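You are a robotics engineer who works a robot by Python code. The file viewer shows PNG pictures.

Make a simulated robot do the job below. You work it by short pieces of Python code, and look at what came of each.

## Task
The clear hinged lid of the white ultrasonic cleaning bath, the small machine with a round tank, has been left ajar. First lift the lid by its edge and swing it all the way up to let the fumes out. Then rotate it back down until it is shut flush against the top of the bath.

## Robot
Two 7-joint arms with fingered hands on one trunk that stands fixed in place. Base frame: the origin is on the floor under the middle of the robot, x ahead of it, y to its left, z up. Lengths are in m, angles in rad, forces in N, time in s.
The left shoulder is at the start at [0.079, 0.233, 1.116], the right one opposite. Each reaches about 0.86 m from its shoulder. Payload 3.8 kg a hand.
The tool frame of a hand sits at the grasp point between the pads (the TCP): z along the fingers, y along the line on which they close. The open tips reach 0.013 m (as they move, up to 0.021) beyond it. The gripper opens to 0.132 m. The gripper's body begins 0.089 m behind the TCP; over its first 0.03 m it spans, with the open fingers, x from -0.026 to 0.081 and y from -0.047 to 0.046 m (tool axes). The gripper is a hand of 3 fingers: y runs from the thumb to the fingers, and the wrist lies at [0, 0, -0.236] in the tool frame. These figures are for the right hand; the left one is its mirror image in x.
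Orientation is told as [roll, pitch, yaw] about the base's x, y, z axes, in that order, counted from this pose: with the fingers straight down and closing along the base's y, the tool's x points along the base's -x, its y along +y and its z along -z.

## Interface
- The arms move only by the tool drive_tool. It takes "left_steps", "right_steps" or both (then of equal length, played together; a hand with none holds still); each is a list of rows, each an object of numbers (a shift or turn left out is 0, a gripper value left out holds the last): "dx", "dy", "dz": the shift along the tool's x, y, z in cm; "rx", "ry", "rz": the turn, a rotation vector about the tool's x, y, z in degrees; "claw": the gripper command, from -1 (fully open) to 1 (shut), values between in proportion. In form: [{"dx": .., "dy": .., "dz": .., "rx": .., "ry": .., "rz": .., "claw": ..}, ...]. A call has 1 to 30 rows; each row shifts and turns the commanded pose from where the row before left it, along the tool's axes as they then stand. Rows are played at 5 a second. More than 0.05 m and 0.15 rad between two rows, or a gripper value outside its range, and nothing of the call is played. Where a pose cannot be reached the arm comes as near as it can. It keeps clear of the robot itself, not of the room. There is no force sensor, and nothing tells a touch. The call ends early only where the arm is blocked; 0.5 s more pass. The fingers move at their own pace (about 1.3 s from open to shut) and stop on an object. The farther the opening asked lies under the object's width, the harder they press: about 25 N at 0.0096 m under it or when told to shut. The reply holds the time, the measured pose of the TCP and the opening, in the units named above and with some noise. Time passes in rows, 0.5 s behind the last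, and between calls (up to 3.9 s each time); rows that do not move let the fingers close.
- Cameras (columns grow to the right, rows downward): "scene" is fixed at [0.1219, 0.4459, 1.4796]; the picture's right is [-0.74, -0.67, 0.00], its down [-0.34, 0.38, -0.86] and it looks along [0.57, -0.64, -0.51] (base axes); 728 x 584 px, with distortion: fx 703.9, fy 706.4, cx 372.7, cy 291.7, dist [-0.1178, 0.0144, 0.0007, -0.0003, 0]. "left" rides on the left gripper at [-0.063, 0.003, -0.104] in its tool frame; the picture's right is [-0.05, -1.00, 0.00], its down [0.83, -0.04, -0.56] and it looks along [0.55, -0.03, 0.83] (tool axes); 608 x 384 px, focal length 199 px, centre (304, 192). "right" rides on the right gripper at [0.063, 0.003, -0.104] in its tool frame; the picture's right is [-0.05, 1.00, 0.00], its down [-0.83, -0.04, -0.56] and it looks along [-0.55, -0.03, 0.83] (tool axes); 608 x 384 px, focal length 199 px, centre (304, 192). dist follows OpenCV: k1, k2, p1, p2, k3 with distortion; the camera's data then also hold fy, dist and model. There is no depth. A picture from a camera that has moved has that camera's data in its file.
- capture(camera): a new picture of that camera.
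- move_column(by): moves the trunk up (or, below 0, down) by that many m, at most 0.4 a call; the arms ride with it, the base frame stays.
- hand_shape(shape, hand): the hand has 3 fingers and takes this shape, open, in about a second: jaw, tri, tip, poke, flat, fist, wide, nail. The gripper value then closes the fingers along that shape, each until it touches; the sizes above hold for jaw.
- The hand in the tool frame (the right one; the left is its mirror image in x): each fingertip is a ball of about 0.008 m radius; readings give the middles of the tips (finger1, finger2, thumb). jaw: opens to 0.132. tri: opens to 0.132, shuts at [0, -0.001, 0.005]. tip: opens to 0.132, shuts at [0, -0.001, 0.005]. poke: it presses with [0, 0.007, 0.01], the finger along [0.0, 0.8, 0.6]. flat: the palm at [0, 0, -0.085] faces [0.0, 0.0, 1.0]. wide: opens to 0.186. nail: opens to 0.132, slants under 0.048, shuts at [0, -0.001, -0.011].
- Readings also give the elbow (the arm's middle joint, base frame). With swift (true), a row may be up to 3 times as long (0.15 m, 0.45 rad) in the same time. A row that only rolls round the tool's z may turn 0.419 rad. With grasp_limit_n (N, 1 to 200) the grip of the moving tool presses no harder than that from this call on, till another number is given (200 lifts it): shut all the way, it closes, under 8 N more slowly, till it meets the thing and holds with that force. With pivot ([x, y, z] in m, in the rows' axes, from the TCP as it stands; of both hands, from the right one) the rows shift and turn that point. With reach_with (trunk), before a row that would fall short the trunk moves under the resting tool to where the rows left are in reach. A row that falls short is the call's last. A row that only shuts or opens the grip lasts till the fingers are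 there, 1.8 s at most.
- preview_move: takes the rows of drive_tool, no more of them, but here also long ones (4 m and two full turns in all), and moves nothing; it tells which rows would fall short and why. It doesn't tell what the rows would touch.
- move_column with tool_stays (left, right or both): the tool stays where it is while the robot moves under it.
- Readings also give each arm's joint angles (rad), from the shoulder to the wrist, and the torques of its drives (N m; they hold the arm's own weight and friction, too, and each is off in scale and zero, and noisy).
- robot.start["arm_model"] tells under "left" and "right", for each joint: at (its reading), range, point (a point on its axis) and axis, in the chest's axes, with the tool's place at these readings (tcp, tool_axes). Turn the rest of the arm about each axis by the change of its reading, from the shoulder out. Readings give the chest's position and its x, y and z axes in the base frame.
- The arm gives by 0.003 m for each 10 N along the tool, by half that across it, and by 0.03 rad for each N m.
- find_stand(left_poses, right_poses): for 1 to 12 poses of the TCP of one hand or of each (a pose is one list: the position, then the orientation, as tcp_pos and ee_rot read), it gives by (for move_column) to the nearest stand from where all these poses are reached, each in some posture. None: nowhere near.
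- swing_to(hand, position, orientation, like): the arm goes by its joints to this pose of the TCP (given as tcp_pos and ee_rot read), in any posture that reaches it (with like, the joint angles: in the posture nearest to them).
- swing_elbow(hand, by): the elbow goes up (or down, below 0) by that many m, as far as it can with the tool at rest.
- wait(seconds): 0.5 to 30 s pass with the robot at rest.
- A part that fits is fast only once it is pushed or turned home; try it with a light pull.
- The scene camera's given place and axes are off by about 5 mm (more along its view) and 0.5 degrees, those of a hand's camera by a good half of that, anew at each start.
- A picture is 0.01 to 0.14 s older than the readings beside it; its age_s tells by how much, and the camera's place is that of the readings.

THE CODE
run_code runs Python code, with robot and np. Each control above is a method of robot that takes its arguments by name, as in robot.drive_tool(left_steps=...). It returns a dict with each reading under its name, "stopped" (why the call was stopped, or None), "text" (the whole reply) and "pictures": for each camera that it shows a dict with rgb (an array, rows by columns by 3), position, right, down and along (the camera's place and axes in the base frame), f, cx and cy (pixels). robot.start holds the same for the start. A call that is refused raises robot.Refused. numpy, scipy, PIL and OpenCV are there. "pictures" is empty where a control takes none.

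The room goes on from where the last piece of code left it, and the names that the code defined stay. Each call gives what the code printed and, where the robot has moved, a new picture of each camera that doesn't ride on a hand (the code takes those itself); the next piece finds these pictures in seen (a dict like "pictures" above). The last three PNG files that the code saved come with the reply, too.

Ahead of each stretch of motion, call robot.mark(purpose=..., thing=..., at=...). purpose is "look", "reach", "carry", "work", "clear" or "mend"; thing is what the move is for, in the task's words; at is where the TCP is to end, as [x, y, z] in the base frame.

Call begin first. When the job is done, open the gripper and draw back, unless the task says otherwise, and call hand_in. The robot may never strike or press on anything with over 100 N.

Request:
begin()

```text
The code runs in /workdir/runs/start0.
time: 0.0
left_tcp_pos: [0.5296, 0.1866, 1.1464]
left_ee_rot: [0.0, -0.001, 0.0]
left_finger_gap: 0.1321
left_shape: jaw
left_fingertips: [[-0.0108, 0.0744, 0.0049], [0.012, 0.0742, 0.0047], [-0.0001, -0.0756, 0.0049]]
left_joint angles: [2.299, 1.059, -1.201, 1.325, -1.239, 1.998, -0.691]
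left_joint torques: [14.41, 0.32, 5.93, -4.28, 0.08, 0.1, 0.17]
left_elbow: [0.3354, 0.3751, 1.2532]
right_tcp_pos: [0.4994, -0.1963, 1.1153]
right_ee_rot: [0.0, -0.001, -0.002]
right_finger_gap: 0.1319
right_shape: jaw
right_fingertips: [[0.0124, 0.0734, 0.0047], [-0.0115, 0.0743, 0.0047], [-0.0003, -0.0752, 0.004]]
right_joint angles: [2.241, 1.178, -1.203, 1.56, -1.19, 1.92, 2.546]
right_joint torques: [13.95, 1.81, 4.71, -1.16, 0.08, -0.04, 0.05]
right_elbow: [0.3215, -0.4119, 1.2379]
trunk travel left (down, up): [-0.4, 0.082]
chest position: [0.0332, 0.0006, 1.1013]
chest axes: [[0.9148, 0.0002, -0.4039], [-0.0002, 1.0, 0.0], [0.4039, 0.0001, 0.9148]]
at 0 s; pictures: scene
```

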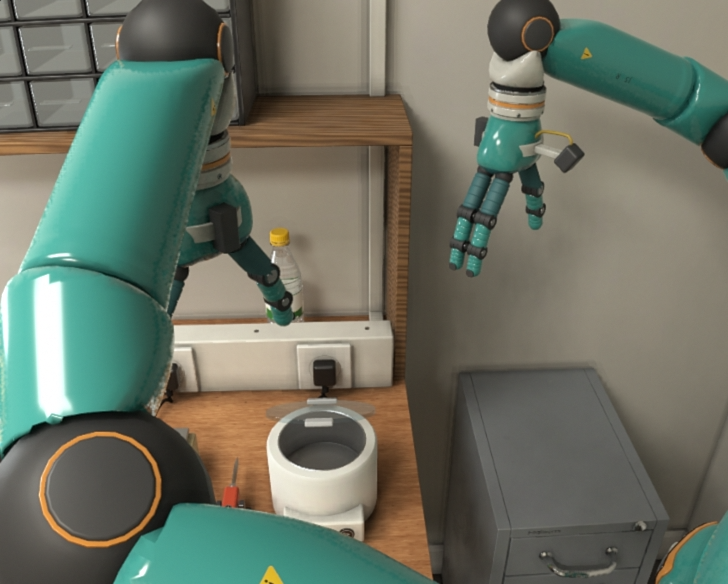

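```python
from PIL import Image
import json
print(robot.start.keys())
print(robot.start['arm_model'])
sc=robot.start['pictures']['scene']
print({k:v for k,v in sc.items() if k!='rgb'})
Image.fromarray(sc['rgb']).crop((230,340,430,560)).resize((1000,1100),Image.BICUBIC).save('sc.png')
P={}
for c in ['left','right']:
    r=robot.capture(camera=c)
    p=r['pictures'][c]
    P[c]=p
    print({k:v for k,v in p.items() if k!='rgb'})
    Image.fromarray(p['rgb']).resize((1216,768),Image.BICUBIC).save(c+'.png')
```

```text
dict_keys(['stopped', 'text', 'time', 'left_tcp_pos', 'left_ee_rot', 'left_finger_gap', 'left_shape', 'left_fingertips', 'left_joint angles', 'left_joint torques', 'left_elbow', 'right_tcp_pos', 'right_ee_rot', 'right_finger_gap', 'right_shape', 'right_fingertips', 'right_joint angles', 'right_joint torques', 'right_elbow', 'trunk travel left (down, up)', 'chest position', 'chest axes', 'pictures', 'arm_model'])
{'left': {'at': [2.29773, 1.05994, -1.20079, 1.3254, -1.23849, 1.9977, -0.69132], 'range': [[-1.15192, 2.96706], [-0.40143, 2.56563], [-2.56563, 2.56563], [0.03491, 2.51327], [-2.86234, 2.86234], [-2.00713, 2.00713], [-3.00197, 3.00197]], 'point': [[0.02, 0.1739, 0.0], [0.0352, 0.2329, 0.0324], [0.0876, 0.2828, 0.0966], [0.217, 0.3739, 0.2602], [0.2654, 0.3281, 0.3344], [0.3391, 0.1863, 0.4585], [0.3613, 0.1863, 0.4082]], 'axis': [[0.0, -0.9553, -0.2955], [-0.6646, -0.2208, 0.7138], [-0.5417, -0.5157, -0.6638], [0.8057, -0.0935, -0.5848], [-0.364, 0.7009, -0.6135], [0.7046, 0.6379, 0.3108], [-0.4038, 0.0002, 0.9149]], 'slides': [False, False, False, False, False, False, False], 'tcp': [0.4345, 0.1862, 0.2423], 'tool_axes': [[-0.9149, -0.0005, -0.4038], [-0.0003, 1.0, -0.0004], [0.4038, -0.0002, -0.9149]]}, 'right': {'at': [2.24135, 1.17862, -1.20201,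 1.5598, -1.19014, 1.92021, 2.54644], 'range': [[-1.15192, 2.96706], [-0.40143, 2.56563], [-2.56563, 2.56563], [0.03491, 2.51327], [-2.86234, 2.86234], [-2.00713, 2.00713], [-3.00197, 3.00197]], 'point': [[0.02, -0.1739, 0.0], [0.036, -0.2331, 0.0316], [0.0843, -0.2929, 0.0902], [0.2072, -0.4093, 0.2425], [0.2547, -0.3538, 0.3104], [0.3243, -0.1965, 0.417], [0.3465, -0.1965, 0.3667]], 'axis': [[0.0, -0.9553, 0.2955], [0.6215, -0.2315, -0.7485], [0.5, -0.6183, 0.6064], [-0.7971, -0.0548, 0.6014], [0.344, 0.7773, 0.5268], [-0.7569, 0.5616, -0.3343], [0.4043, 0.0004, -0.9146]], 'slides': [False, False, False, False, False, False, False], 'tcp': [0.4198, -0.1964, 0.2009], 'tool_axes': [[-0.9146, 0.0011, -0.4043], [0.0009, 1.0, 0.0008], [0.4043, 0.0004, -0.9146]]}}
{'position': array([0.1219, 0.4459, 1.4796]), 'right': array([-0.7439, -0.6683,  0.    ]), 'down': array([-0.3413,  0.3799, -0.8598]), 'along': array([ 0.5746, -0.6395, -0.5107]), 'f': 703.9, 'cx': 372.7, 'cy': 291.7, 'fy': 706.4, 'dist': array([-0.1178,  0.0144,  0.0007, -0.0003,  0.    ]), 'model': 'radial', 'age_s': 0.117}
{'position': array([0.5914, 0.1883, 1.2514]), 'right': array([ 0.0529, -0.9986,  0.001 ]), 'down': array([-0.8307, -0.0434,  0.555 ]), 'along': array([-0.5541, -0.0302, -0.8318]), 'f': 199.2, 'cx': 304.0, 'cy': 192.0, 'age_s': 0.097}
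{'position': array([ 0.436 , -0.1928,  1.218 ]), 'right': array([5.430e-02, 9.985e-01, 1.000e-04]), 'down': array([ 0.8308, -0.0452,  0.5547]), 'along': array([ 0.5538, -0.03  , -0.8321]), 'f': 199.2, 'cx': 304.0, 'cy': 192.0, 'age_s': 0.097}
at 0 s; pictures: sc.png, left.png, right.png
```

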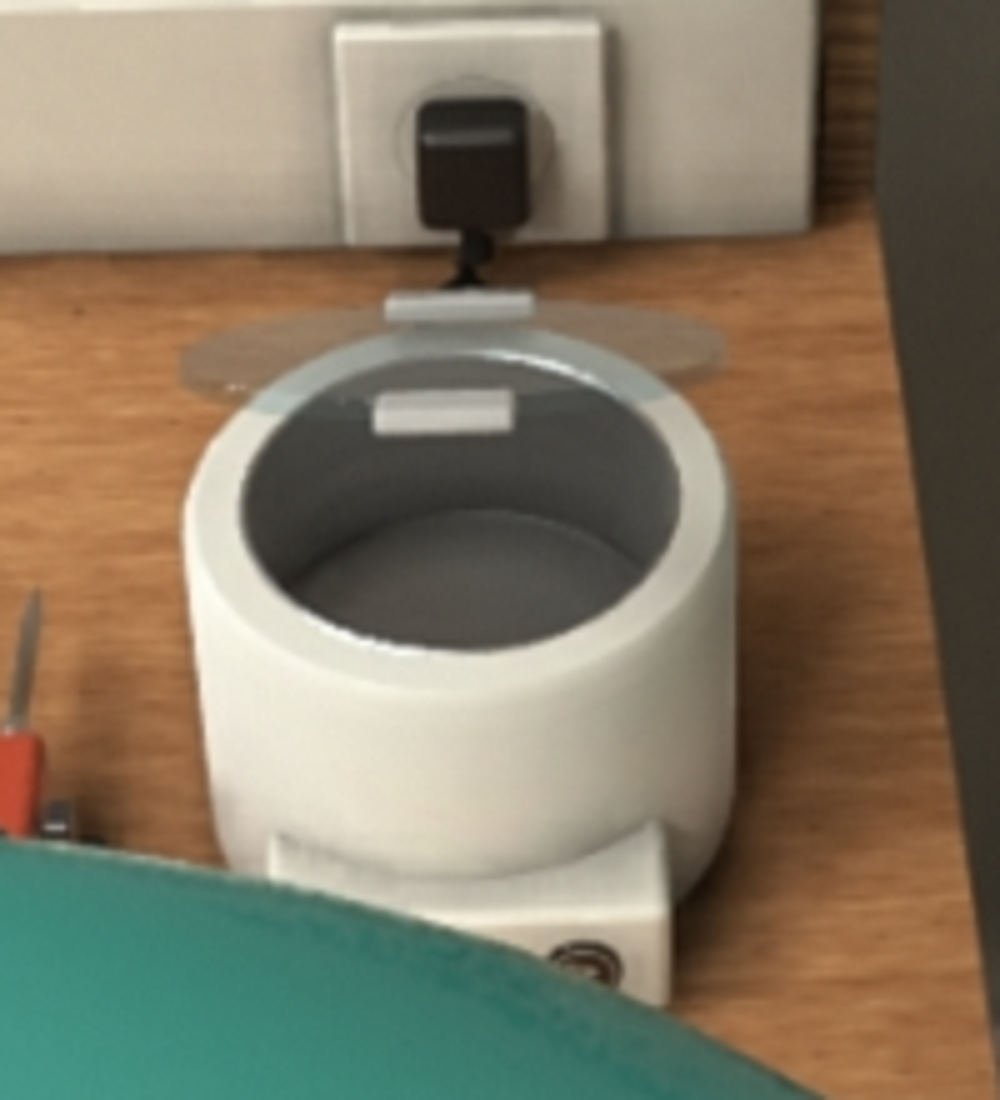

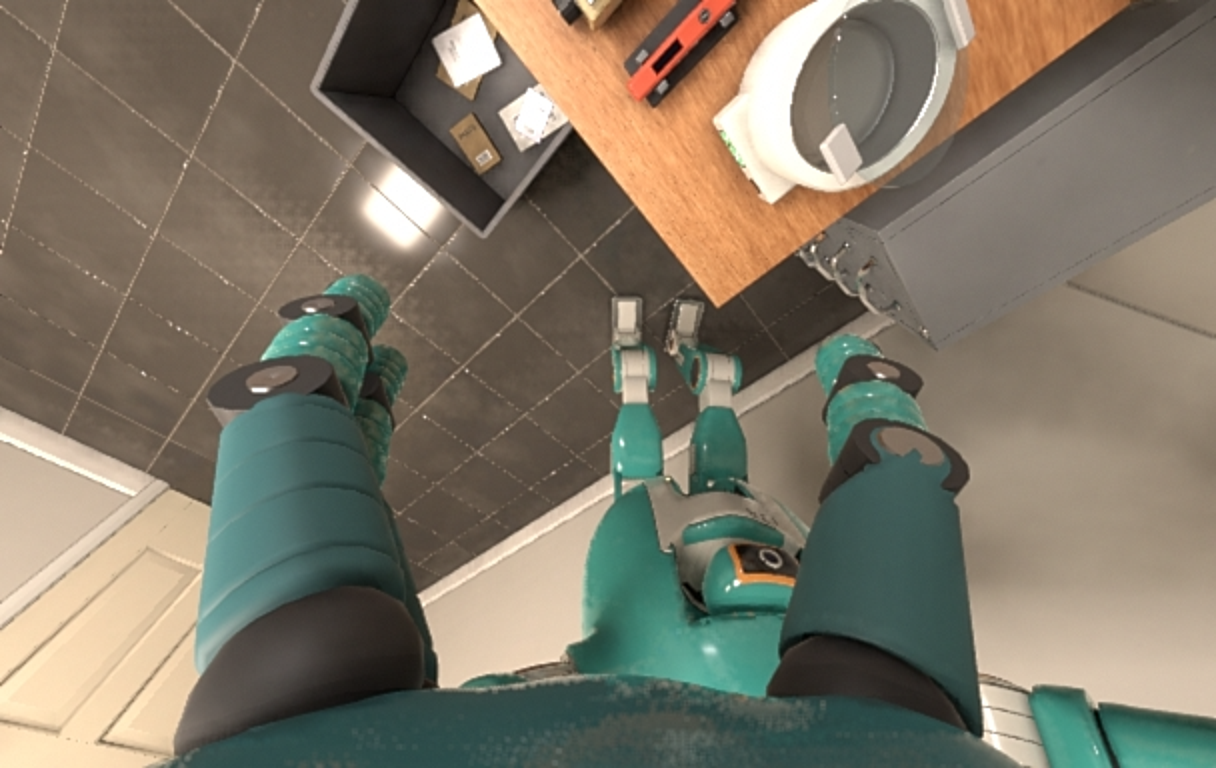

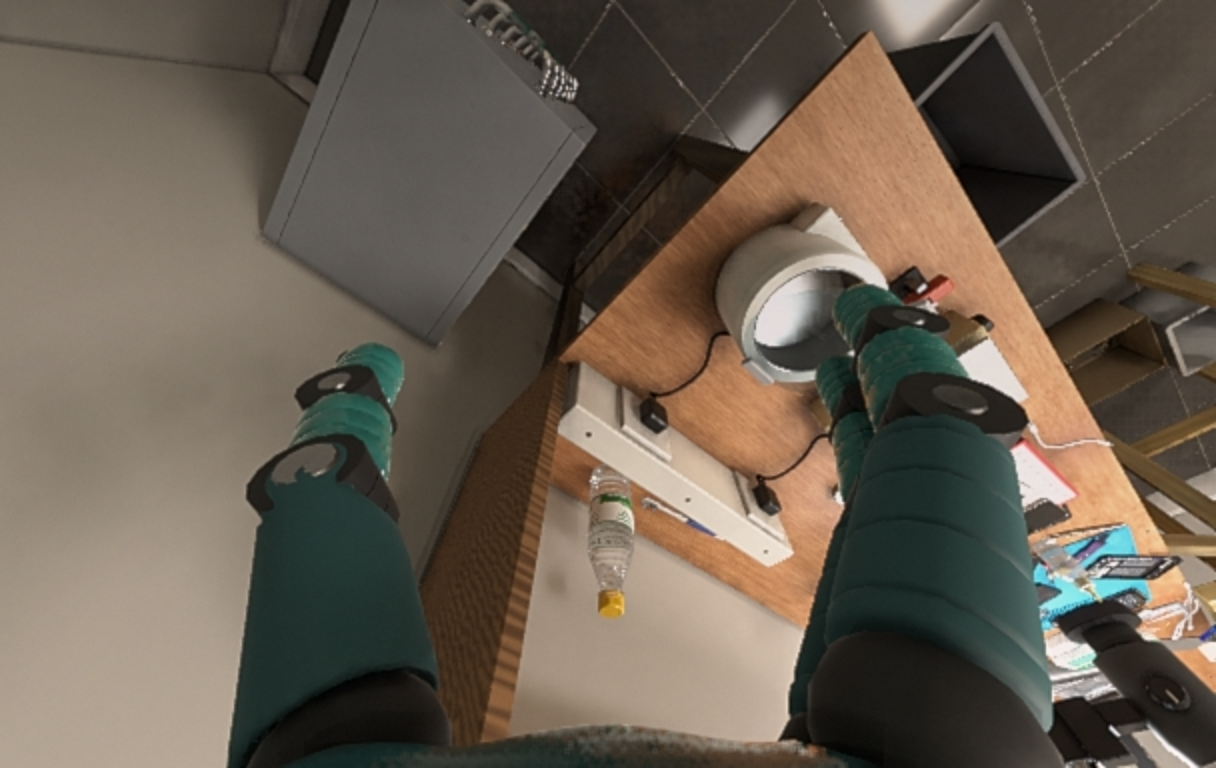

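```python
import cv2
from PIL import ImageDraw
def zoom(p,box,s,name,grid=10,pts=None,lines=None):
    im=Image.fromarray(p['rgb']).crop(box).resize((int((box[2]-box[0])*s),int((box[3]-box[1])*s)),Image.BICUBIC)
    d=ImageDraw.Draw(im)
    if grid:
        for x in range((box[0]//grid+1)*grid,box[2],grid):
            X=(x-box[0]+0.5)*s
            d.line([(X,0),(X,8)],fill=(255,255,0)); d.text((X+2,8),str(x),fill=(255,255,0))
        for y in range((box[1]//grid+1)*grid,box[3],grid):
            Y=(y-box[1]+0.5)*s
            d.line([(0,Y),(8,Y)],fill=(255,255,0)); d.text((10,Y-4),str(y),fill=(255,255,0))
    T=lambda q:((q[0]-box[0]+0.5)*s,(q[1]-box[1]+0.5)*s)
    if pts is not None:
        for q in pts:
            X,Y=T(q); d.ellipse([X-2,Y-2,X+2,Y+2],fill=(255,0,0))
    if lines is not None:
        for l in lines:
            d.line([T(q) for q in l],fill=(255,0,0))
    im.save(name)
def KD(p):
    return np.array([[p['f'],0,p['cx']],[0,p.get('fy',p['f']),p['cy']],[0,0,1.]]), np.array(p.get('dist',np.zeros(5)),float)
def Rm(p): return np.array([p['right'],p['down'],p['along']])
def ray(p,uv):
    K,D=KD(p)
    n=cv2.undistortPoints(np.array([[uv]],float),K,D)[0,0]
    d=Rm(p).T@np.array([n[0],n[1],1]); return np.array(p['position']),d/np.linalg.norm(d)
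def proj(p,X):
    K,D=KD(p); X=np.atleast_2d(X)
    c=(X-p['position'])@Rm(p).T
    return cv2.projectPoints(c,np.zeros(3),np.zeros(3),K,D)[0][:,0]
def tri(obs):
    A=np.zeros((3,3));b=np.zeros(3)
    for p,uv in obs:
        o,d=ray(p,uv);M=np.eye(3)-np.outer(d,d);A+=M;b+=M@o
    X=np.linalg.solve(A,b)
    return X,[np.round(proj(p,X)[0]-uv,1) for p,uv in obs]
def onz(p,uv,z):
    o,d=ray(p,uv);return o+d*(z-o[2])/d[2]
zoom(sc,(255,385,390,490),9,'sc.png')
zoom(P['left'],(350,0,500,115),8,'left.png')
zoom(P['right'],(345,90,465,210),9,'right.png')
```

```text
at 0 s; pictures: sc.png, left.png, right.png
```

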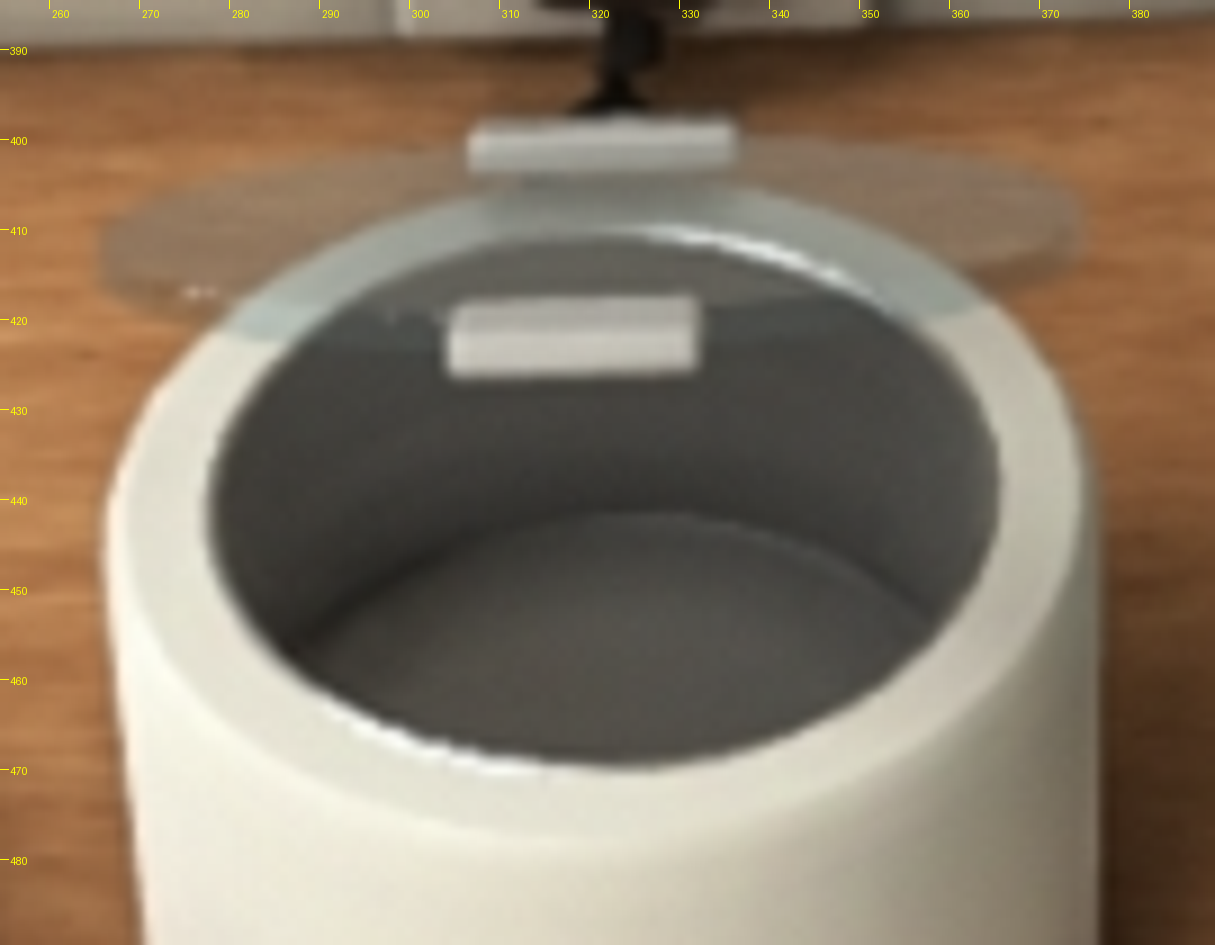

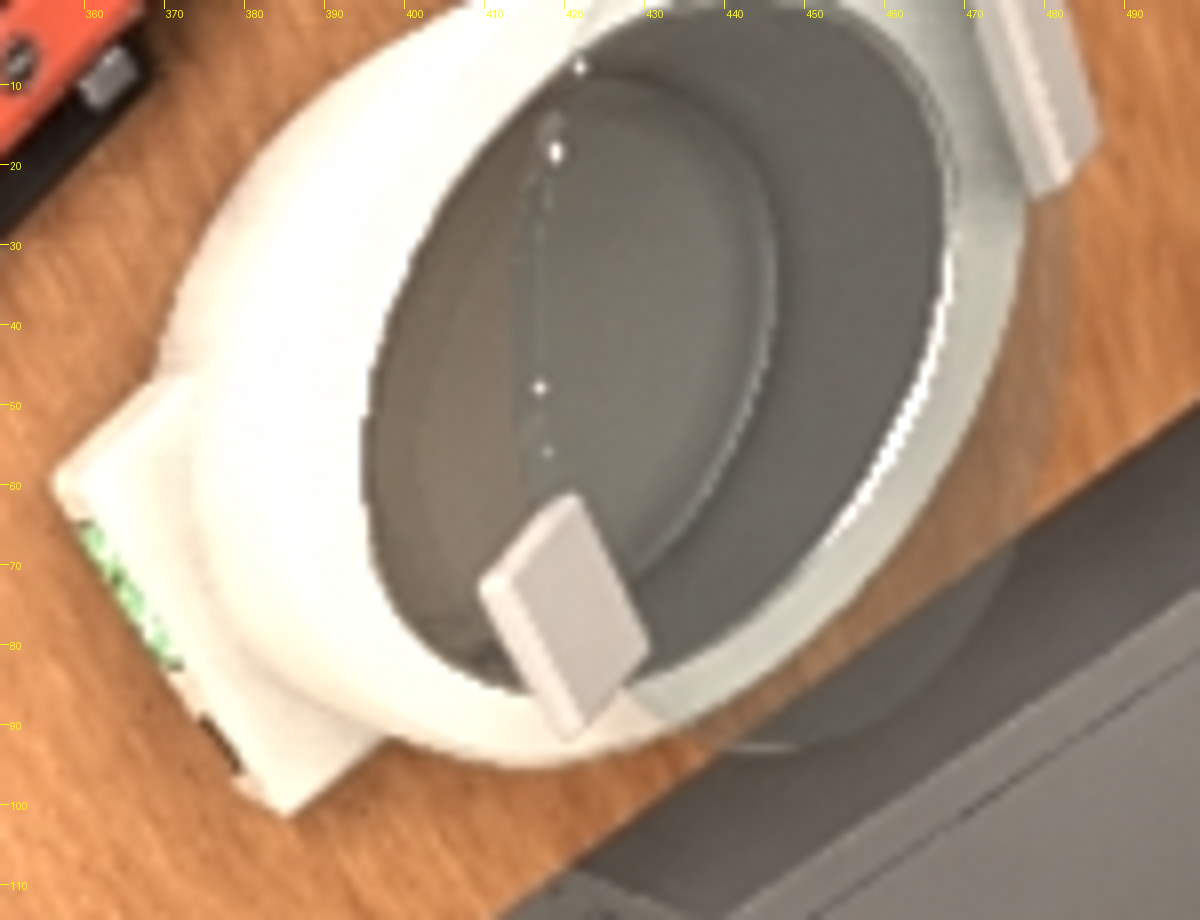

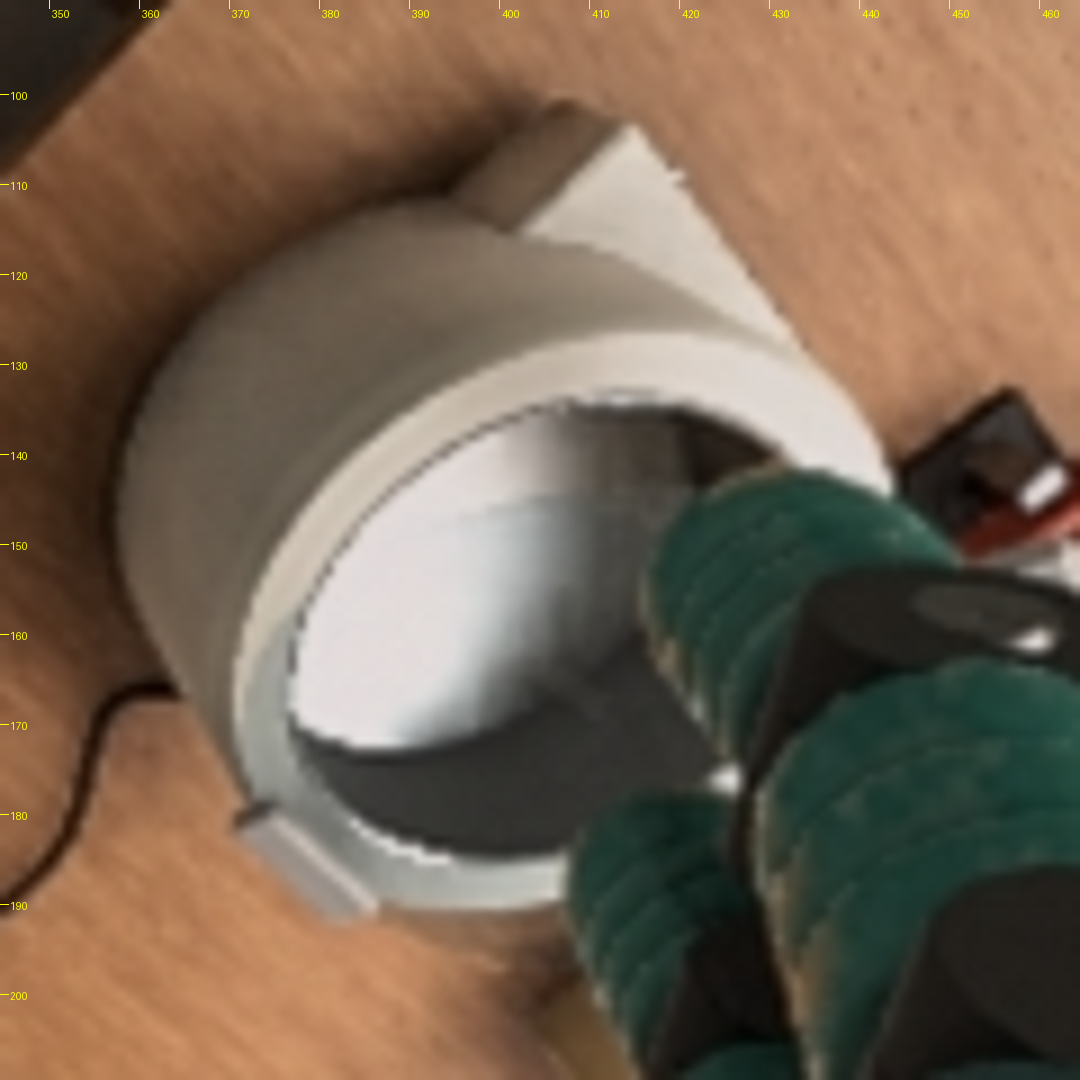

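```python
from scipy.optimize import least_squares
L0,R0=P['left'],P['right']
def cv(box,s): return lambda X,Y:np.array([box[0]+X/s-0.5,box[1]+Y/s-0.5])
S=cv((255,385),9);Lc=cv((350,0),8);Rc=cv((345,90),9)
rimS=[S(*q) for q in [(208,505),(222,440),(280,352),(400,270),(600,232),(780,258),(900,322),(975,400),(1001,485),(975,590),(900,676),(780,742),(630,770),(480,755),(330,690),(240,600)]]
rimL=[Lc(*q) for q in [(361,450),(385,320),(450,180),(560,65),(870,20),(935,120),(952,240),(920,390),(840,530),(730,635),(620,682),(520,693),(420,645),(372,550)]]
rimR=[Rc(*q) for q in [(292,680),(315,590),(380,505),(470,435),(560,402),(640,397),(730,420),(310,770),(370,830),(450,858),(530,856)]]
def res(x):
    r=[]
    for p,pts in [(sc,rimS),(L0,rimL),(R0,rimR)]:
        for q in pts:
            X=onz(p,q,x[2]); r.append(np.hypot(X[0]-x[0],X[1]-x[1])-x[3])
    return r
f=least_squares(res,[0.55,0,0.85,0.06]);print(f.x,np.round(np.array(f.fun)*1000,1))
# tab corners (top face)
print('tab front-left top',tri([(sc,S(447,338)),(L0,Lc(497,585))]))
print('tab front-right top',tri([(sc,S(697,331)),(L0,Lc(583,735))]))
print('tab back-left top',tri([(sc,S(457,300)),(L0,Lc(574,493))]))
print('tab back-right top',tri([(sc,S(700,294)),(L0,Lc(652,648))]))
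print('hinge right top front',tri([(sc,S(736,135)),(L0,Lc(1068,180)),(R0,Rc(268,812))]))
print('hinge right top back',tri([(sc,S(736,117)),(L0,Lc(1103,135)),(R0,Rc(243,828))]))
print('hinge left top front',tri([(sc,S(470,140)),(R0,Rc(372,905))]))
print('panel right',tri([(sc,(230+668/5-.5,340+905/5-.5)),(L0,Lc(287,812)),(R0,Rc(630,124))]))
print('desk corner',tri([(L0,(718/2-.5,307/2-.5)),(R0,(868/2-.5,31/2-.5))]))
print('bottle cap',tri([(sc,(279,235)),(R0,(611/2-.5,606/2-.5))]))
print('plug',tri([(sc,(324,371)),(R0,(654/2-.5,416/2-.5))]))
```

```text
[ 0.6144952  -0.0073848   0.86737344  0.05469789] [ 2.1  2.5  3.2  3.7  1.7  0.2 -0.9 -0.3 -0.   0.   0.1  0.1 -0.6 -1.4
 -1.5 -0.  -2.1 -0.7  1.8  2.8  4.3  2.7  1.6  0.3 -1.  -2.1 -3.8 -3.
 -2.4 -2.8 -1.4  1.   2.   3.9  4.3  4.   3.6 -3.5 -5.7 -6.3 -6.3]
tab front-left top (array([0.58421949, 0.04716926, 0.94920303]), [array([-0.,  0.]), array([-0., -0.])])
tab front-right top (array([0.56324092, 0.02385512, 0.94756426]), [array([-0.,  0.]), array([ 0., -0.])])
tab back-left top (array([0.59728161, 0.0341213 , 0.93922131]), [array([-0.2,  0.2]), array([0.2, 0.1])])
tab back-right top (array([0.57606822, 0.01128506, 0.93774778]), [array([-0.3,  0.3]), array([0.4, 0.1])])
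hinge right top front (array([ 0.64610185, -0.06540958,  0.87760063]), [array([0.2, 1. ]), array([-2.2,  2.9]), array([-0.5,  2.2])])
hinge right top back (array([ 0.65180575, -0.06992178,  0.87518753]), [array([-0.4,  0.9]), array([-2.6,  3.8]), array([-0.8,  2.3])])
hinge left top front (array([ 0.6703393 , -0.03709615,  0.87874276]), [array([1.8, 2. ]), array([0.4, 1.7])])
panel right (array([0.52378413, 0.01562136, 0.80325202]), [array([0.3, 1.4]), array([-0.6,  2.3]), array([-1.1,  3.1])])
desk corner (array([0.38850716, 0.03439439, 0.75717803]), [array([-0.8,  1.6]), array([-2. ,  3.4])])
bottle cap (array([ 0.9213384 , -0.21716371,  0.97172046]), [array([0.6, 2.4]), array([-0.2,  1.9])])
plug (array([ 0.75699521, -0.15193055,  0.81824365]), [array([1.5, 1.8]), array([0.3, 1.4])])
at 0 s; pictures: none, as the robot has not moved
```

```python
from scipy.spatial.transform import Rotation as Rot
A=np.array
print('side panel foot',onz(sc,(405,383),0.757),onz(R0,(281,180),0.757))
foot=onz(sc,(405,383),0.757)
o,d=ray(sc,(411,136)); t=np.linalg.norm(foot[:2]-o[:2])/np.linalg.norm(d[:2]); print('shelf corner',o+t*d)
print('desk edge',onz(sc,(432,583),0.757), onz(R0,(560,235),0.757))
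am=robot.start['arm_model']
def chest(rd): return A(rd['chest position']),A(rd['chest axes']).T
def fk(side,q,rd=robot.start,full=False):
    m=am[side];R=np.eye(3);t=np.zeros(3);pts=[]
    for i in range(7):
        p=A(m['point'][i]);ax=A(m['axis'][i]);ax=ax/np.linalg.norm(ax)
        pts.append(R@p+t)
        Ri=Rot.from_rotvec(ax*(q[i]-m['at'][i])).as_matrix()
        t=R@(p-Ri@p)+t;R=R@Ri
    c,C=chest(rd)
    pos=c+C@(R@A(m['tcp'])+t);Rt=C@R@A(m['tool_axes']).T
    if full: return pos,Rt,[c+C@p for p in pts]
    return pos,Rt
print(fk('right',robot.start['right_joint angles'],full=True))
Rdown=np.diag([-1.,1,-1])
def rpy2R(e): return Rot.from_euler('xyz',e).as_matrix()@Rdown
def R2rpy(R): return Rot.from_matrix(R@Rdown.T).as_euler('xyz')
def ik(side,pos,R,q0,w=0.02,rd=robot.start):
    rg=A(am[side]['range'])
    def r(q):
        p,Rt=fk(side,q,rd)
        return np.r_[(p-pos)*10,Rot.from_matrix(Rt@R.T).as_rotvec()*2,w*(q-q0)]
    s=least_squares(r,np.clip(q0,rg[:,0]+.011,rg[:,1]-.011),bounds=(rg[:,0]+.01,rg[:,1]-.01))
    return s.x,np.linalg.norm(s.fun[:3])/10,np.linalg.norm(s.fun[3:6])/2
H=A([0.661,-0.054,0.873]); yaw=np.radians(46.5)
def lidax(th):
    a=A([np.cos(yaw),np.sin(yaw),0]);f=A([-a[1],a[0],0]);u=A([0,0,1.]);th=np.radians(th)
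    return f*np.cos(th)+u*np.sin(th),a,u*np.cos(th)-f*np.sin(th)
def grip(th,psi,sg,rad=0.135,lat=0,nn=0):
    r,a,n=lidax(th);ps=np.radians(psi)
    z=-np.cos(ps)*r+np.sin(ps)*a;y=sg*n;x=np.cross(y,z)
    return H+rad*r+lat*a+nn*n,np.c_[x,y,z]
q00=A(robot.start['right_joint angles'])
np.set_printoptions(precision=3,suppress=True,linewidth=150)
for sg in (-1,1):
  for psi in (30,45,60,80):
    print('sg',sg,'psi',psi)
    q=q00.copy()
    p0,Rr0=fk('right',q);p1,R1=grip(30,psi,sg)
    rv=Rot.from_matrix(R1@Rr0.T).as_rotvec()
    for s in np.linspace(0,1,8)[1:]:
        q,e1,e2=ik('right',p0+(p1-p0)*s,Rot.from_rotvec(rv*s).as_matrix()@Rr0,q)
    print(' turn',np.degrees(np.linalg.norm(rv)))
    for th in (30,60,90,115,60,30,0):
        q,e1,e2=ik('right',*grip(th,psi,sg),q)
        print('  ',th,q,round(e1,4),round(e2,3),fk('right',q,full=True)[2][3])
```

```text
side panel foot [ 0.69830114 -0.27552796  0.757     ] [ 0.70097065 -0.26873385  0.757     ]
shelf corner [ 0.69947792 -0.27458617  1.17646901]
desk edge [0.42570256 0.00114701 0.757     ] [0.9557004  0.61204043 0.757     ]
(array([ 0.4983786 , -0.19556335,  1.11501031]), array([[-9.99973376e-01,  1.47671075e-04, -6.23092635e-04],
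       [ 7.79842919e-05,  1.00000066e+00, -3.62634439e-04],
       [ 6.22617316e-04, -3.84210601e-04, -9.99972774e-01]]), [array([ 0.05153078, -0.173296  ,  1.093222  ]), array([ 0.07894456, -0.23249129,  1.11566059]), array([ 0.14685521, -0.29223576,  1.14973942]), array([ 0.32093492, -0.40849131,  1.2393395 ]), array([ 0.3918306 , -0.35291014,  1.28213718]), array([ 0.49855077, -0.19548315,  1.351271  ]), array([ 0.49848435, -0.1955251 ,  1.29629003])])
sg -1 psi 30
 turn 88.31662774720955
   30 [ 2.216  0.467 -1.782  1.861 -2.435  1.664  2.466] 0.0 0.0 [ 0.394 -0.201  1.182]
   60 [ 2.171  0.816 -1.49   1.787 -2.042  1.3    2.182] 0.0 0.0 [ 0.382 -0.31   1.2  ]
   90 [ 1.982  0.91  -1.187  1.363 -1.517  1.22   1.675] 0.0 0.0 [ 0.377 -0.353  1.159]
   115 [ 1.916  0.712 -0.982  0.624 -1.203  1.469  1.22 ] 0.0001 0.0 [ 0.396 -0.301  1.128]
   60 [ 1.911  0.751 -1.14   1.782 -2.206  1.532  2.037] 0.0 0.0 [ 0.393 -0.312  1.126]
   30 [ 1.952  0.487 -1.503  1.862 -2.664  1.83   2.217] 0.0 0.0 [ 0.403 -0.228  1.104]
   0 [ 1.991  0.133 -2.032  1.584 -2.813  1.997  2.389] 0.0 0.0 [ 0.382 -0.123  1.073]
sg -1 psi 45
 turn 97.48073765724996
   30 [ 2.122  0.62  -1.79   2.038 -2.763  1.55   2.47 ] 0.0 0.0 [ 0.399 -0.256  1.163]
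   60 [ 2.125  0.958 -1.551  1.97  -2.308  1.058  2.332] 0.0 0.0 [ 0.368 -0.356  1.193]
   90 [ 1.91   1.071 -1.238  1.6   -1.587  0.864  1.774] 0.0 0.0 [ 0.353 -0.402  1.151]
   115 [ 1.737  0.936 -0.969  1.085 -1.123  1.088  1.355] 0.0 0.0 [ 0.368 -0.381  1.098]
   60 [ 1.738  0.863 -1.054  1.963 -2.403  1.326  2.045] 0.0 0.0 [ 0.377 -0.361  1.088]
   30 [ 1.955  0.642 -1.613  2.04  -2.852  1.609  2.299] 0.0 0.0 [ 0.401 -0.276  1.116]
   0 [ 2.148  0.164 -2.257  1.784 -2.852  1.843  2.606] 0.0 0.0 [ 0.384 -0.123  1.122]
sg -1 psi 60
 turn 107.65149543423287
   30 [ 2.502  0.491 -2.282  2.096 -2.852  1.291  2.992] 0.0054 0.081 [ 0.366 -0.196  1.262]
   60 [ 2.383  0.993 -2.043  2.061 -2.852  0.724  2.947] 0.0 0.0 [ 0.346 -0.355  1.251]
   90 [ 2.444  1.097 -2.186  1.748 -2.496  0.033  2.992] 0.0 0.0 [ 0.325 -0.384  1.262]
   115 [ 2.452  0.936 -2.556  1.426 -2.017 -0.588  2.992] 0.0051 0.068 [ 0.347 -0.345  1.259]
   60 [ 2.384  0.993 -2.044  2.061 -2.852  0.722  2.949] 0.0 0.001 [ 0.346 -0.355  1.251]
   30 [ 2.502  0.491 -2.282  2.096 -2.852  1.291  2.992] 0.0054 0.081 [ 0.366 -0.196  1.262]
   0 [ 2.353  0.029 -2.556  1.893 -2.852  1.687  2.958] 0.0033 0.037 [ 0.357 -0.076  1.169]
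sg -1 psi 80
 turn 122.3079411880453
   30 [ 0.742  0.236 -0.336  2.06  -2.852  0.759  0.594] 0.0 0.0 [ 0.196 -0.276  0.798]
   60 [ 0.896  0.216 -0.097  2.013 -2.55   1.008  0.89 ] 0.0 0.0 [ 0.243 -0.264  0.822]
   90 [ 1.032  0.228  0.134  1.8   -2.27   1.137  1.132] 0.0 0.0 [ 0.282 -0.262  0.85 ]
   115 [ 1.119  0.243  0.295  1.536 -2.081  1.192  1.278] 0.0 0.0 [ 0.304 -0.264  0.87 ]
   60 [ 0.899  0.243 -0.116  2.013 -2.549  0.992  0.919] 0.0 0.0 [ 0.245 -0.272  0.824]
   30 [ 0.742  0.237 -0.336  2.06  -2.852  0.759  0.595] 0.0 0.0 [ 0.196 -0.276  0.798]
   0 [ 0.567  0.13  -0.368  1.92  -2.852  0.431 -0.118] 0.0 0.0 [ 0.135 -0.254  0.776]
sg 1 psi 30
 turn 126.64530428850284
   30 [ 2.712  0.188 -2.313  1.846  1.065 -1.163  2.871] 0.0 0.0 [ 0.314 -0.093  1.293]
   60 [ 2.688  0.675 -2.191  1.779  1.381 -0.774  2.389] 0.0 0.0 [ 0.328 -0.242  1.325]
   90 [ 2.316  0.939 -1.766  1.366  2.016 -0.915  1.587] 0.0 0.0 [ 0.359 -0.339  1.239]
   115 [ 2.053  0.759 -1.488  0.63   2.395 -1.342  1.135] 0.0001 0.0 [ 0.392 -0.303  1.16 ]
   60 [ 2.184  0.817 -1.506  1.787  1.107 -1.289  2.188] 0.0 0.0 [ 0.381 -0.31   1.203]
   30 [ 2.205  0.47  -1.77   1.861  0.697 -1.672  2.457] 0.0 0.0 [ 0.395 -0.202  1.178]
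   0 [ 2.073  0.085 -2.12   1.582  0.462 -1.957  2.494] 0.0 0.0 [ 0.376 -0.104  1.093]
sg 1 psi 45
 turn 121.12238494493866
   30 [ 2.589  0.368 -2.286  2.025  0.594 -1.27   2.992] 0.0 0.0 [ 0.348 -0.153  1.278]
   60 [ 2.673  0.779 -2.265  1.958  0.794 -0.64   2.844] 0.0 0.0 [ 0.327 -0.278  1.321]
   90 [ 2.22   1.095 -1.708  1.603  1.796 -0.609  1.736] 0.0 0.001 [ 0.342 -0.39   1.219]
   115 [ 1.904  0.999 -1.337  1.091  2.328 -0.95   1.246] 0.0 0.0 [ 0.365 -0.384  1.14 ]
   60 [ 1.9    0.926 -1.265  1.967  0.791 -1.21   2.172] 0.0 0.0 [ 0.375 -0.364  1.135]
   30 [ 1.911  0.643 -1.567  2.04   0.264 -1.622  2.253] 0.0 0.0 [ 0.4   -0.28   1.103]
   0 [ 1.855  0.348 -1.947  1.794 -0.1   -1.881  2.205] 0.0 0.0 [ 0.396 -0.199  1.049]
sg 1 psi 60
 turn 116.58108234022455
   30 [ 2.425  0.561 -2.274  2.115  0.123 -1.314  2.981] 0.0 0.0 [ 0.376 -0.223  1.244]
   60 [ 2.412  0.98  -2.082  2.06   0.269 -0.715  2.992] 0.0 0.0 [ 0.345 -0.35   1.258]
   90 [ 2.443  1.097 -2.185  1.748  0.645 -0.033  2.992] 0.0 0.0 [ 0.325 -0.384  1.262]
   115 [ 2.452  0.936 -2.556  1.426  1.125  0.587  2.992] 0.0051 0.068 [ 0.347 -0.345  1.259]
   60 [ 2.413  0.98  -2.082  2.06   0.27  -0.715  2.992] 0.0 0.0 [ 0.345 -0.35   1.258]
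   30 [ 2.345  0.625 -2.182  2.119  0.102 -1.326  2.868] 0.0 0.0 [ 0.383 -0.247  1.225]
   0 [ 2.175  0.267 -2.377  1.906 -0.003 -1.729  2.666] 0.0 0.0 [ 0.392 -0.154  1.138]
sg 1 psi 80
 turn 112.29805255697565
   30 [ 2.166  0.816 -2.195  2.081 -0.503 -1.139  2.958] 0.0 0.0 [ 0.384 -0.321  1.181]
   60 [ 1.832  1.135 -1.598  2.046 -0.305 -0.611  2.992] 0.0 0.0 [ 0.34  -0.426  1.127]
   90 [ 1.612  1.197 -1.25   1.827  0.123 -0.189  2.992] 0.0 0.0 [ 0.317 -0.455  1.093]
   115 [ 1.686  1.191 -1.402  1.559  0.589  0.162  2.992] 0.0 0.0 [ 0.323 -0.448  1.104]
   60 [ 1.6    1.115 -1.303  2.044 -0.121 -0.571  2.67 ] 0.0 0.0 [ 0.331 -0.437  1.077]
   30 [ 1.571  0.962 -1.467  2.091 -0.427 -0.866  2.338] 0.0 0.0 [ 0.349 -0.403  1.043]
   0 [ 1.512  0.819 -1.648  1.95  -0.759 -1.017  2.048] 0.0 0.0 [ 0.355 -0.371  1.002]
at 0 s; pictures: none, as the robot has not moved
```

```python
def rows_from(p,R,poses,claws=None):
    rows=[]
    for i,(p1,R1) in enumerate(poses):
        d=R.T@(p1-p)*100;rv=np.degrees(Rot.from_matrix(R.T@R1).as_rotvec())
        row=dict(dx=float(d[0]),dy=float(d[1]),dz=float(d[2]),rx=float(rv[0]),ry=float(rv[1]),rz=float(rv[2]))
        if claws is not None and claws[i] is not None: row['claw']=float(claws[i])
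        rows.append(row);p,R=p1,R1
    return rows
def cur(rd): return A(rd['right_tcp_pos']),rpy2R(rd['right_ee_rot'])
p0,Rr0=cur(robot.start)
for sg in (-1,1):
  for psi in (35,45,60):
    p1,R1=grip(30,psi,sg)
    poses=[(p1-0.07*R1[:,2],R1)]+[grip(t,psi,sg) for t in (30,50,70,90,105,120,90,60,30,15,0)]
    r=robot.preview_move(right_steps=rows_from(p0,Rr0,poses))
    print(sg,psi,r['text'])
print(r.keys())
```

```text
-1 35 every row is in reach
right fingertips at the last pose, as now bent (base frame): [[0.565, 0.026, 0.799], [0.569, 0.05, 0.799], [0.566, 0.038, 0.948]]
-1 45 every row is in reach
right fingertips at the last pose, as now bent (base frame): [[0.567, 0.027, 0.798], [0.567, 0.051, 0.798], [0.566, 0.039, 0.947]]
-1 60 right hand would fall short: row 1, 2, 3, 10, 11, 12 (row 1: joint 5, 7 at its end (1 is at the shoulder); short by 0.013 m and 0.105 rad; another posture of the arm reaches the last pose; with reach_with the robot looks for a place from which the rows are in reach)
right fingertips at the last pose, as now bent (base frame): [[0.57, 0.029, 0.799], [0.563, 0.052, 0.799], [0.566, 0.04, 0.948]]
1 35 right hand would fall short: row 1, 2, 3, 4, 5, 6, 7, 8, 9, 10, 11, 12 (row 1: joint 1, 7 at its end (1 is at the shoulder); short by 0.193 m and 1.553 rad; another posture of the arm reaches the last pose; with reach_with the robot looks for a place from which the rows are in reach)
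right fingertips at the last pose, as now bent (base frame): [[0.569, 0.05, 0.947], [0.565, 0.026, 0.947], [0.566, 0.038, 0.798]]
1 45 right hand would fall short: row 1, 2, 3, 4, 5, 6, 7, 8, 9 (row 1: joint 1, 7 at its end (1 is at the shoulder); short by 0.177 m and 1.431 rad; another posture of the arm reaches the last pose; with reach_with the robot looks for a place from which the rows are in reach)
right fingertips at the last pose, as now bent (base frame): [[0.567, 0.051, 0.947], [0.568, 0.027, 0.946], [0.566, 0.039, 0.797]]
1 60 right hand would fall short: row 1, 2, 3, 4, 7, 8 (row 1: joint 1, 7 at its end (1 is at the shoulder); short by 0.152 m and 1.222 rad; another posture of the arm reaches the last pose; with reach_with the robot looks for a place from which the rows are in reach)
right fingertips at the last pose, as now bent (base frame): [[0.563, 0.052, 0.947], [0.57, 0.029, 0.947], [0.566, 0.04, 0.798]]
dict_keys(['stopped', 'text', 'right hand would fall short', 'right fingertips at the last pose, as now bent (base frame)', 'pictures'])
at 0 s; pictures: scene
```

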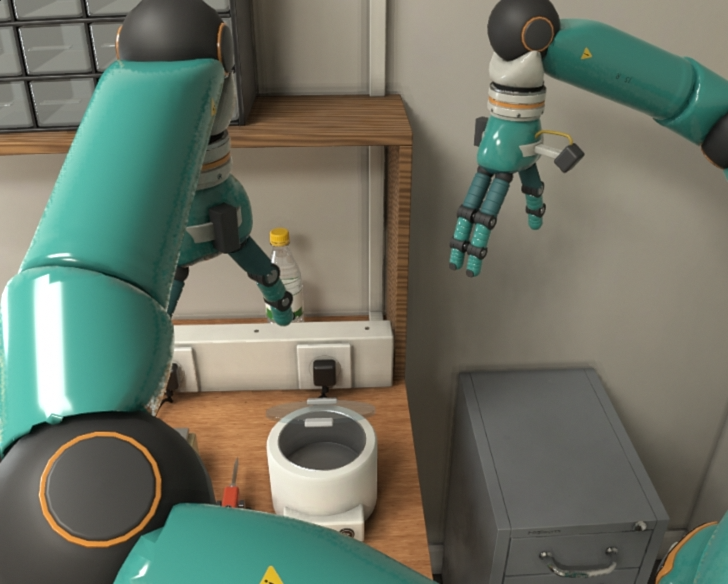

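```python
PSI=43
def claw(g): return 1-2*g/0.132
def ease(n,k=0.25):
    t=(np.arange(n)+0.5)/n
    v=np.minimum(1,np.minimum(t,1-t)/k)*0.8+0.2
    return np.cumsum(v)/v.sum()
def interp(p,R,p1,R1,ss):
    rv=Rot.from_matrix(R1@R.T).as_rotvec()
    return [(p+(p1-p)*s,Rot.from_rotvec(rv*s).as_matrix()@R) for s in ss]
def show(r):
    for k in ['stopped','time','right_tcp_pos','right_ee_rot','right_finger_gap','right_fingertips','right_joint angles','right_joint torques','right_elbow','chest position']: print(k,r.get(k))
def chk(rows):
    return max(np.linalg.norm([w['dx'],w['dy'],w['dz']]) for w in rows),max(np.radians(np.linalg.norm([w['rx'],w['ry'],w['rz']])) for w in rows)
pg,Rg=grip(30.5,PSI,-1)
pp=pg-0.06*Rg[:,2]
ss=ease(16)
poses=interp(p0,Rr0,pp,Rg,ss)
rows=rows_from(p0,Rr0,poses,[-1+(claw(0.05)+1)*s for s in ss])
print(chk(rows),pp)
pv=robot.preview_move(right_steps=rows);print(pv['text'])
if 'every row' in pv['text']:
    robot.mark(purpose='reach',thing='edge of the clear lid',at=[float(v) for v in pg])
    rd=robot.drive_tool(right_steps=rows);show(rd)
    cmd=poses[-1]
    def snap():
        return {c:robot.capture(camera=c)['pictures'][c] for c in ['scene','left','right']}
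    V1=snap()
    zoom(V1['right'],(0,0,608,384),2,'right.png',grid=50)
    zoom(V1['left'],(304,0,608,192),4,'left.png',grid=20)
```

```text
(np.float64(2.085498447867679), np.float64(0.130685359436971)) [0.521 0.022 0.964]
every row is in reach
right fingertips at the last pose, as now bent (base frame): [[0.496, 0.037, 0.894], [0.498, 0.06, 0.902], [0.551, -0.004, 1.027]]
stopped None
time 3.7
right_tcp_pos [0.5206, 0.0211, 0.9624]
right_ee_rot [-1.165, -0.348, 1.491]
right_finger_gap 0.0468
right_fingertips [[0.0121, 0.0316, 0.005], [-0.0116, 0.0313, 0.0045], [0.0, -0.0309, 0.0043]]
right_joint angles [2.304, 0.574, -1.845, 2.21, -2.574, 1.674, 2.635]
right_joint torques [13.3, 3.96, 4.16, -0.02, -0.62, 0.53, 0.03]
right_elbow [0.3877, -0.2252, 1.2129]
chest position [0.0344, -0.0007, 1.0981]
at 4 s; pictures: scene, right.png, left.png
```

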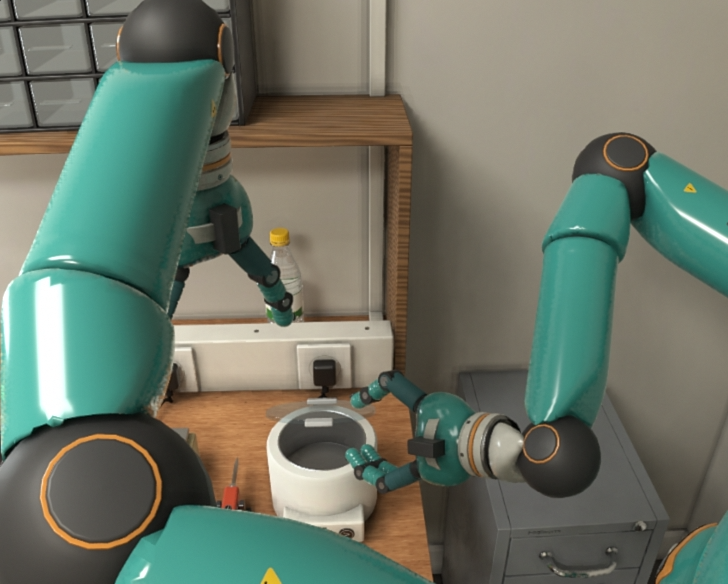

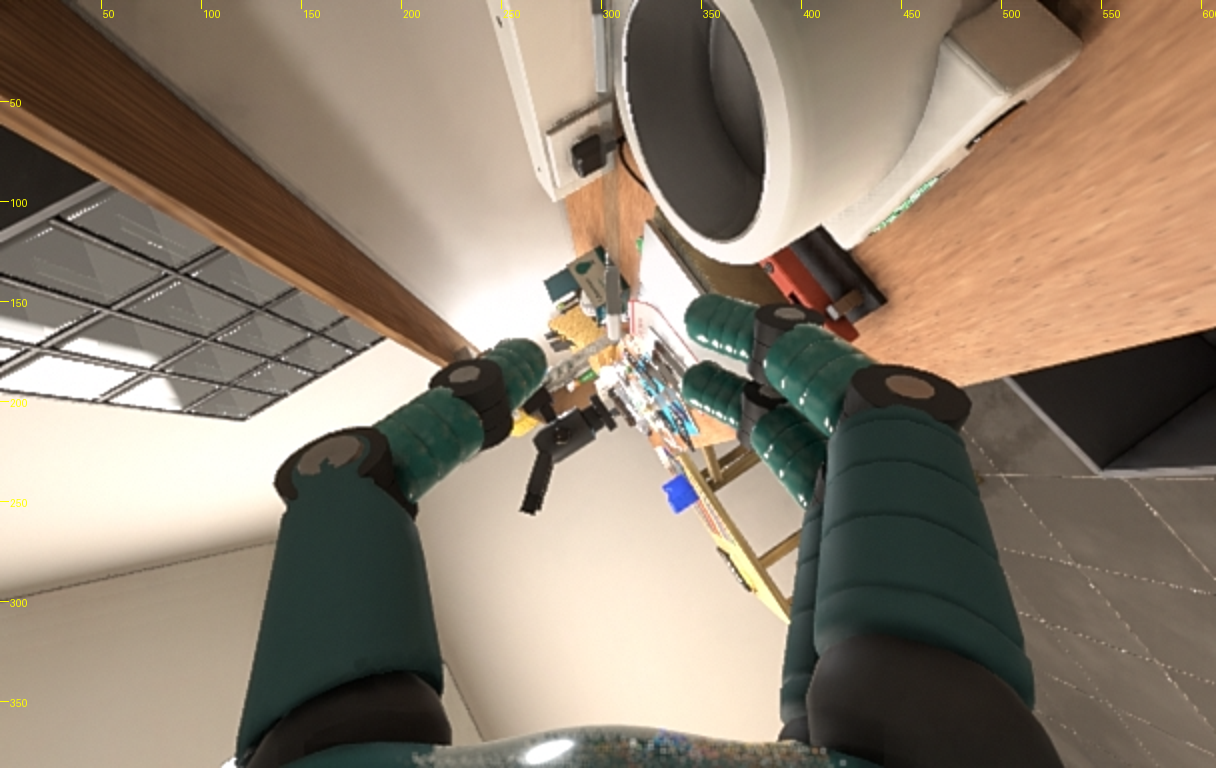

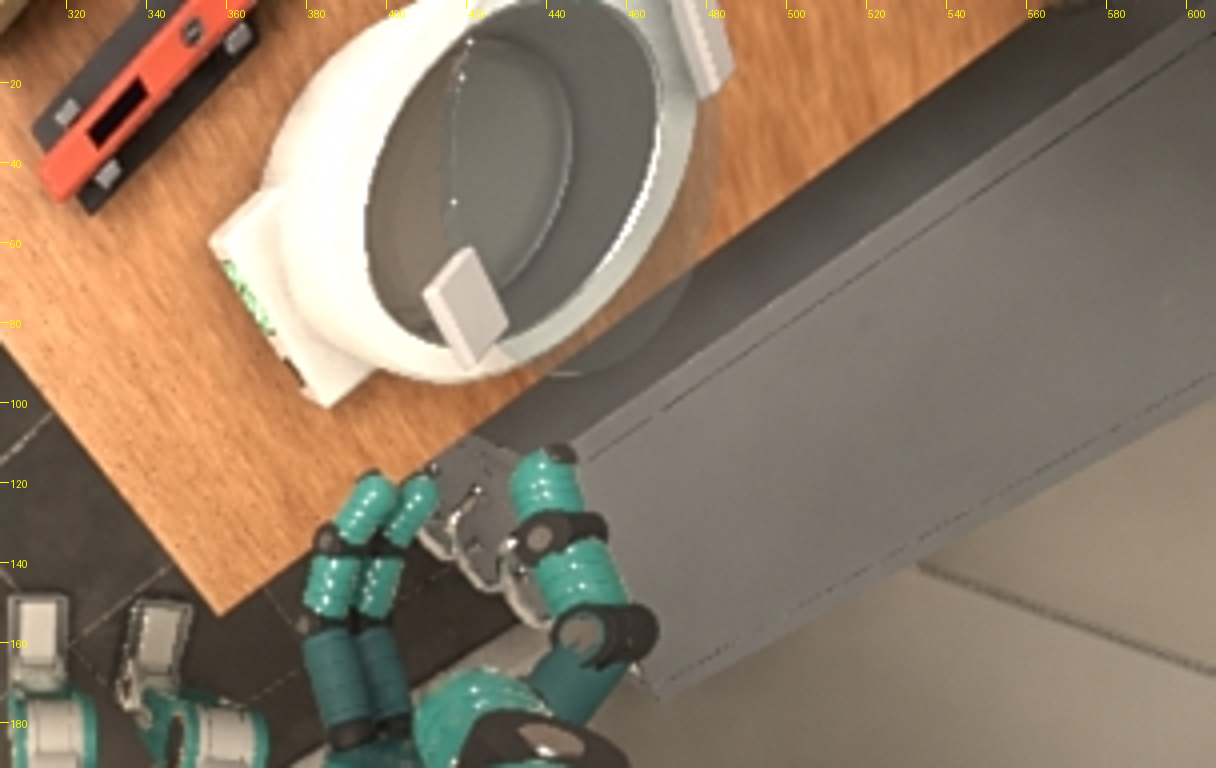

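```python
zoom(V1['right'],(270,0,420,215),6,'right.png',grid=10)
zoom(V1['scene'],(295,365,425,505),8,'sc.png',grid=10)
zoom(V1['left'],(370,50,480,170),9,'left.png',grid=10)
pc,Rc_=cur(rd)
tips=[pc+Rc_@A(t) for t in rd['right_fingertips']]
for c in V1: print(c,proj(V1[c],A(tips)))
print(cmd[0],pc,Rot.from_matrix(cmd[1].T@Rc_).as_rotvec())
```

```text
scene [[366.663 452.948]
 [351.968 457.155]
 [356.952 398.636]]
left [[406.014 125.473]
 [394.659 125.308]
 [439.308 120.073]]
right [[354.791 158.461]
 [351.363 191.846]
 [254.901 181.357]]
[0.521 0.022 0.964] [0.521 0.021 0.962] [ 0.    -0.    -0.006]
at 4 s; pictures: right.png, sc.png, left.png
```

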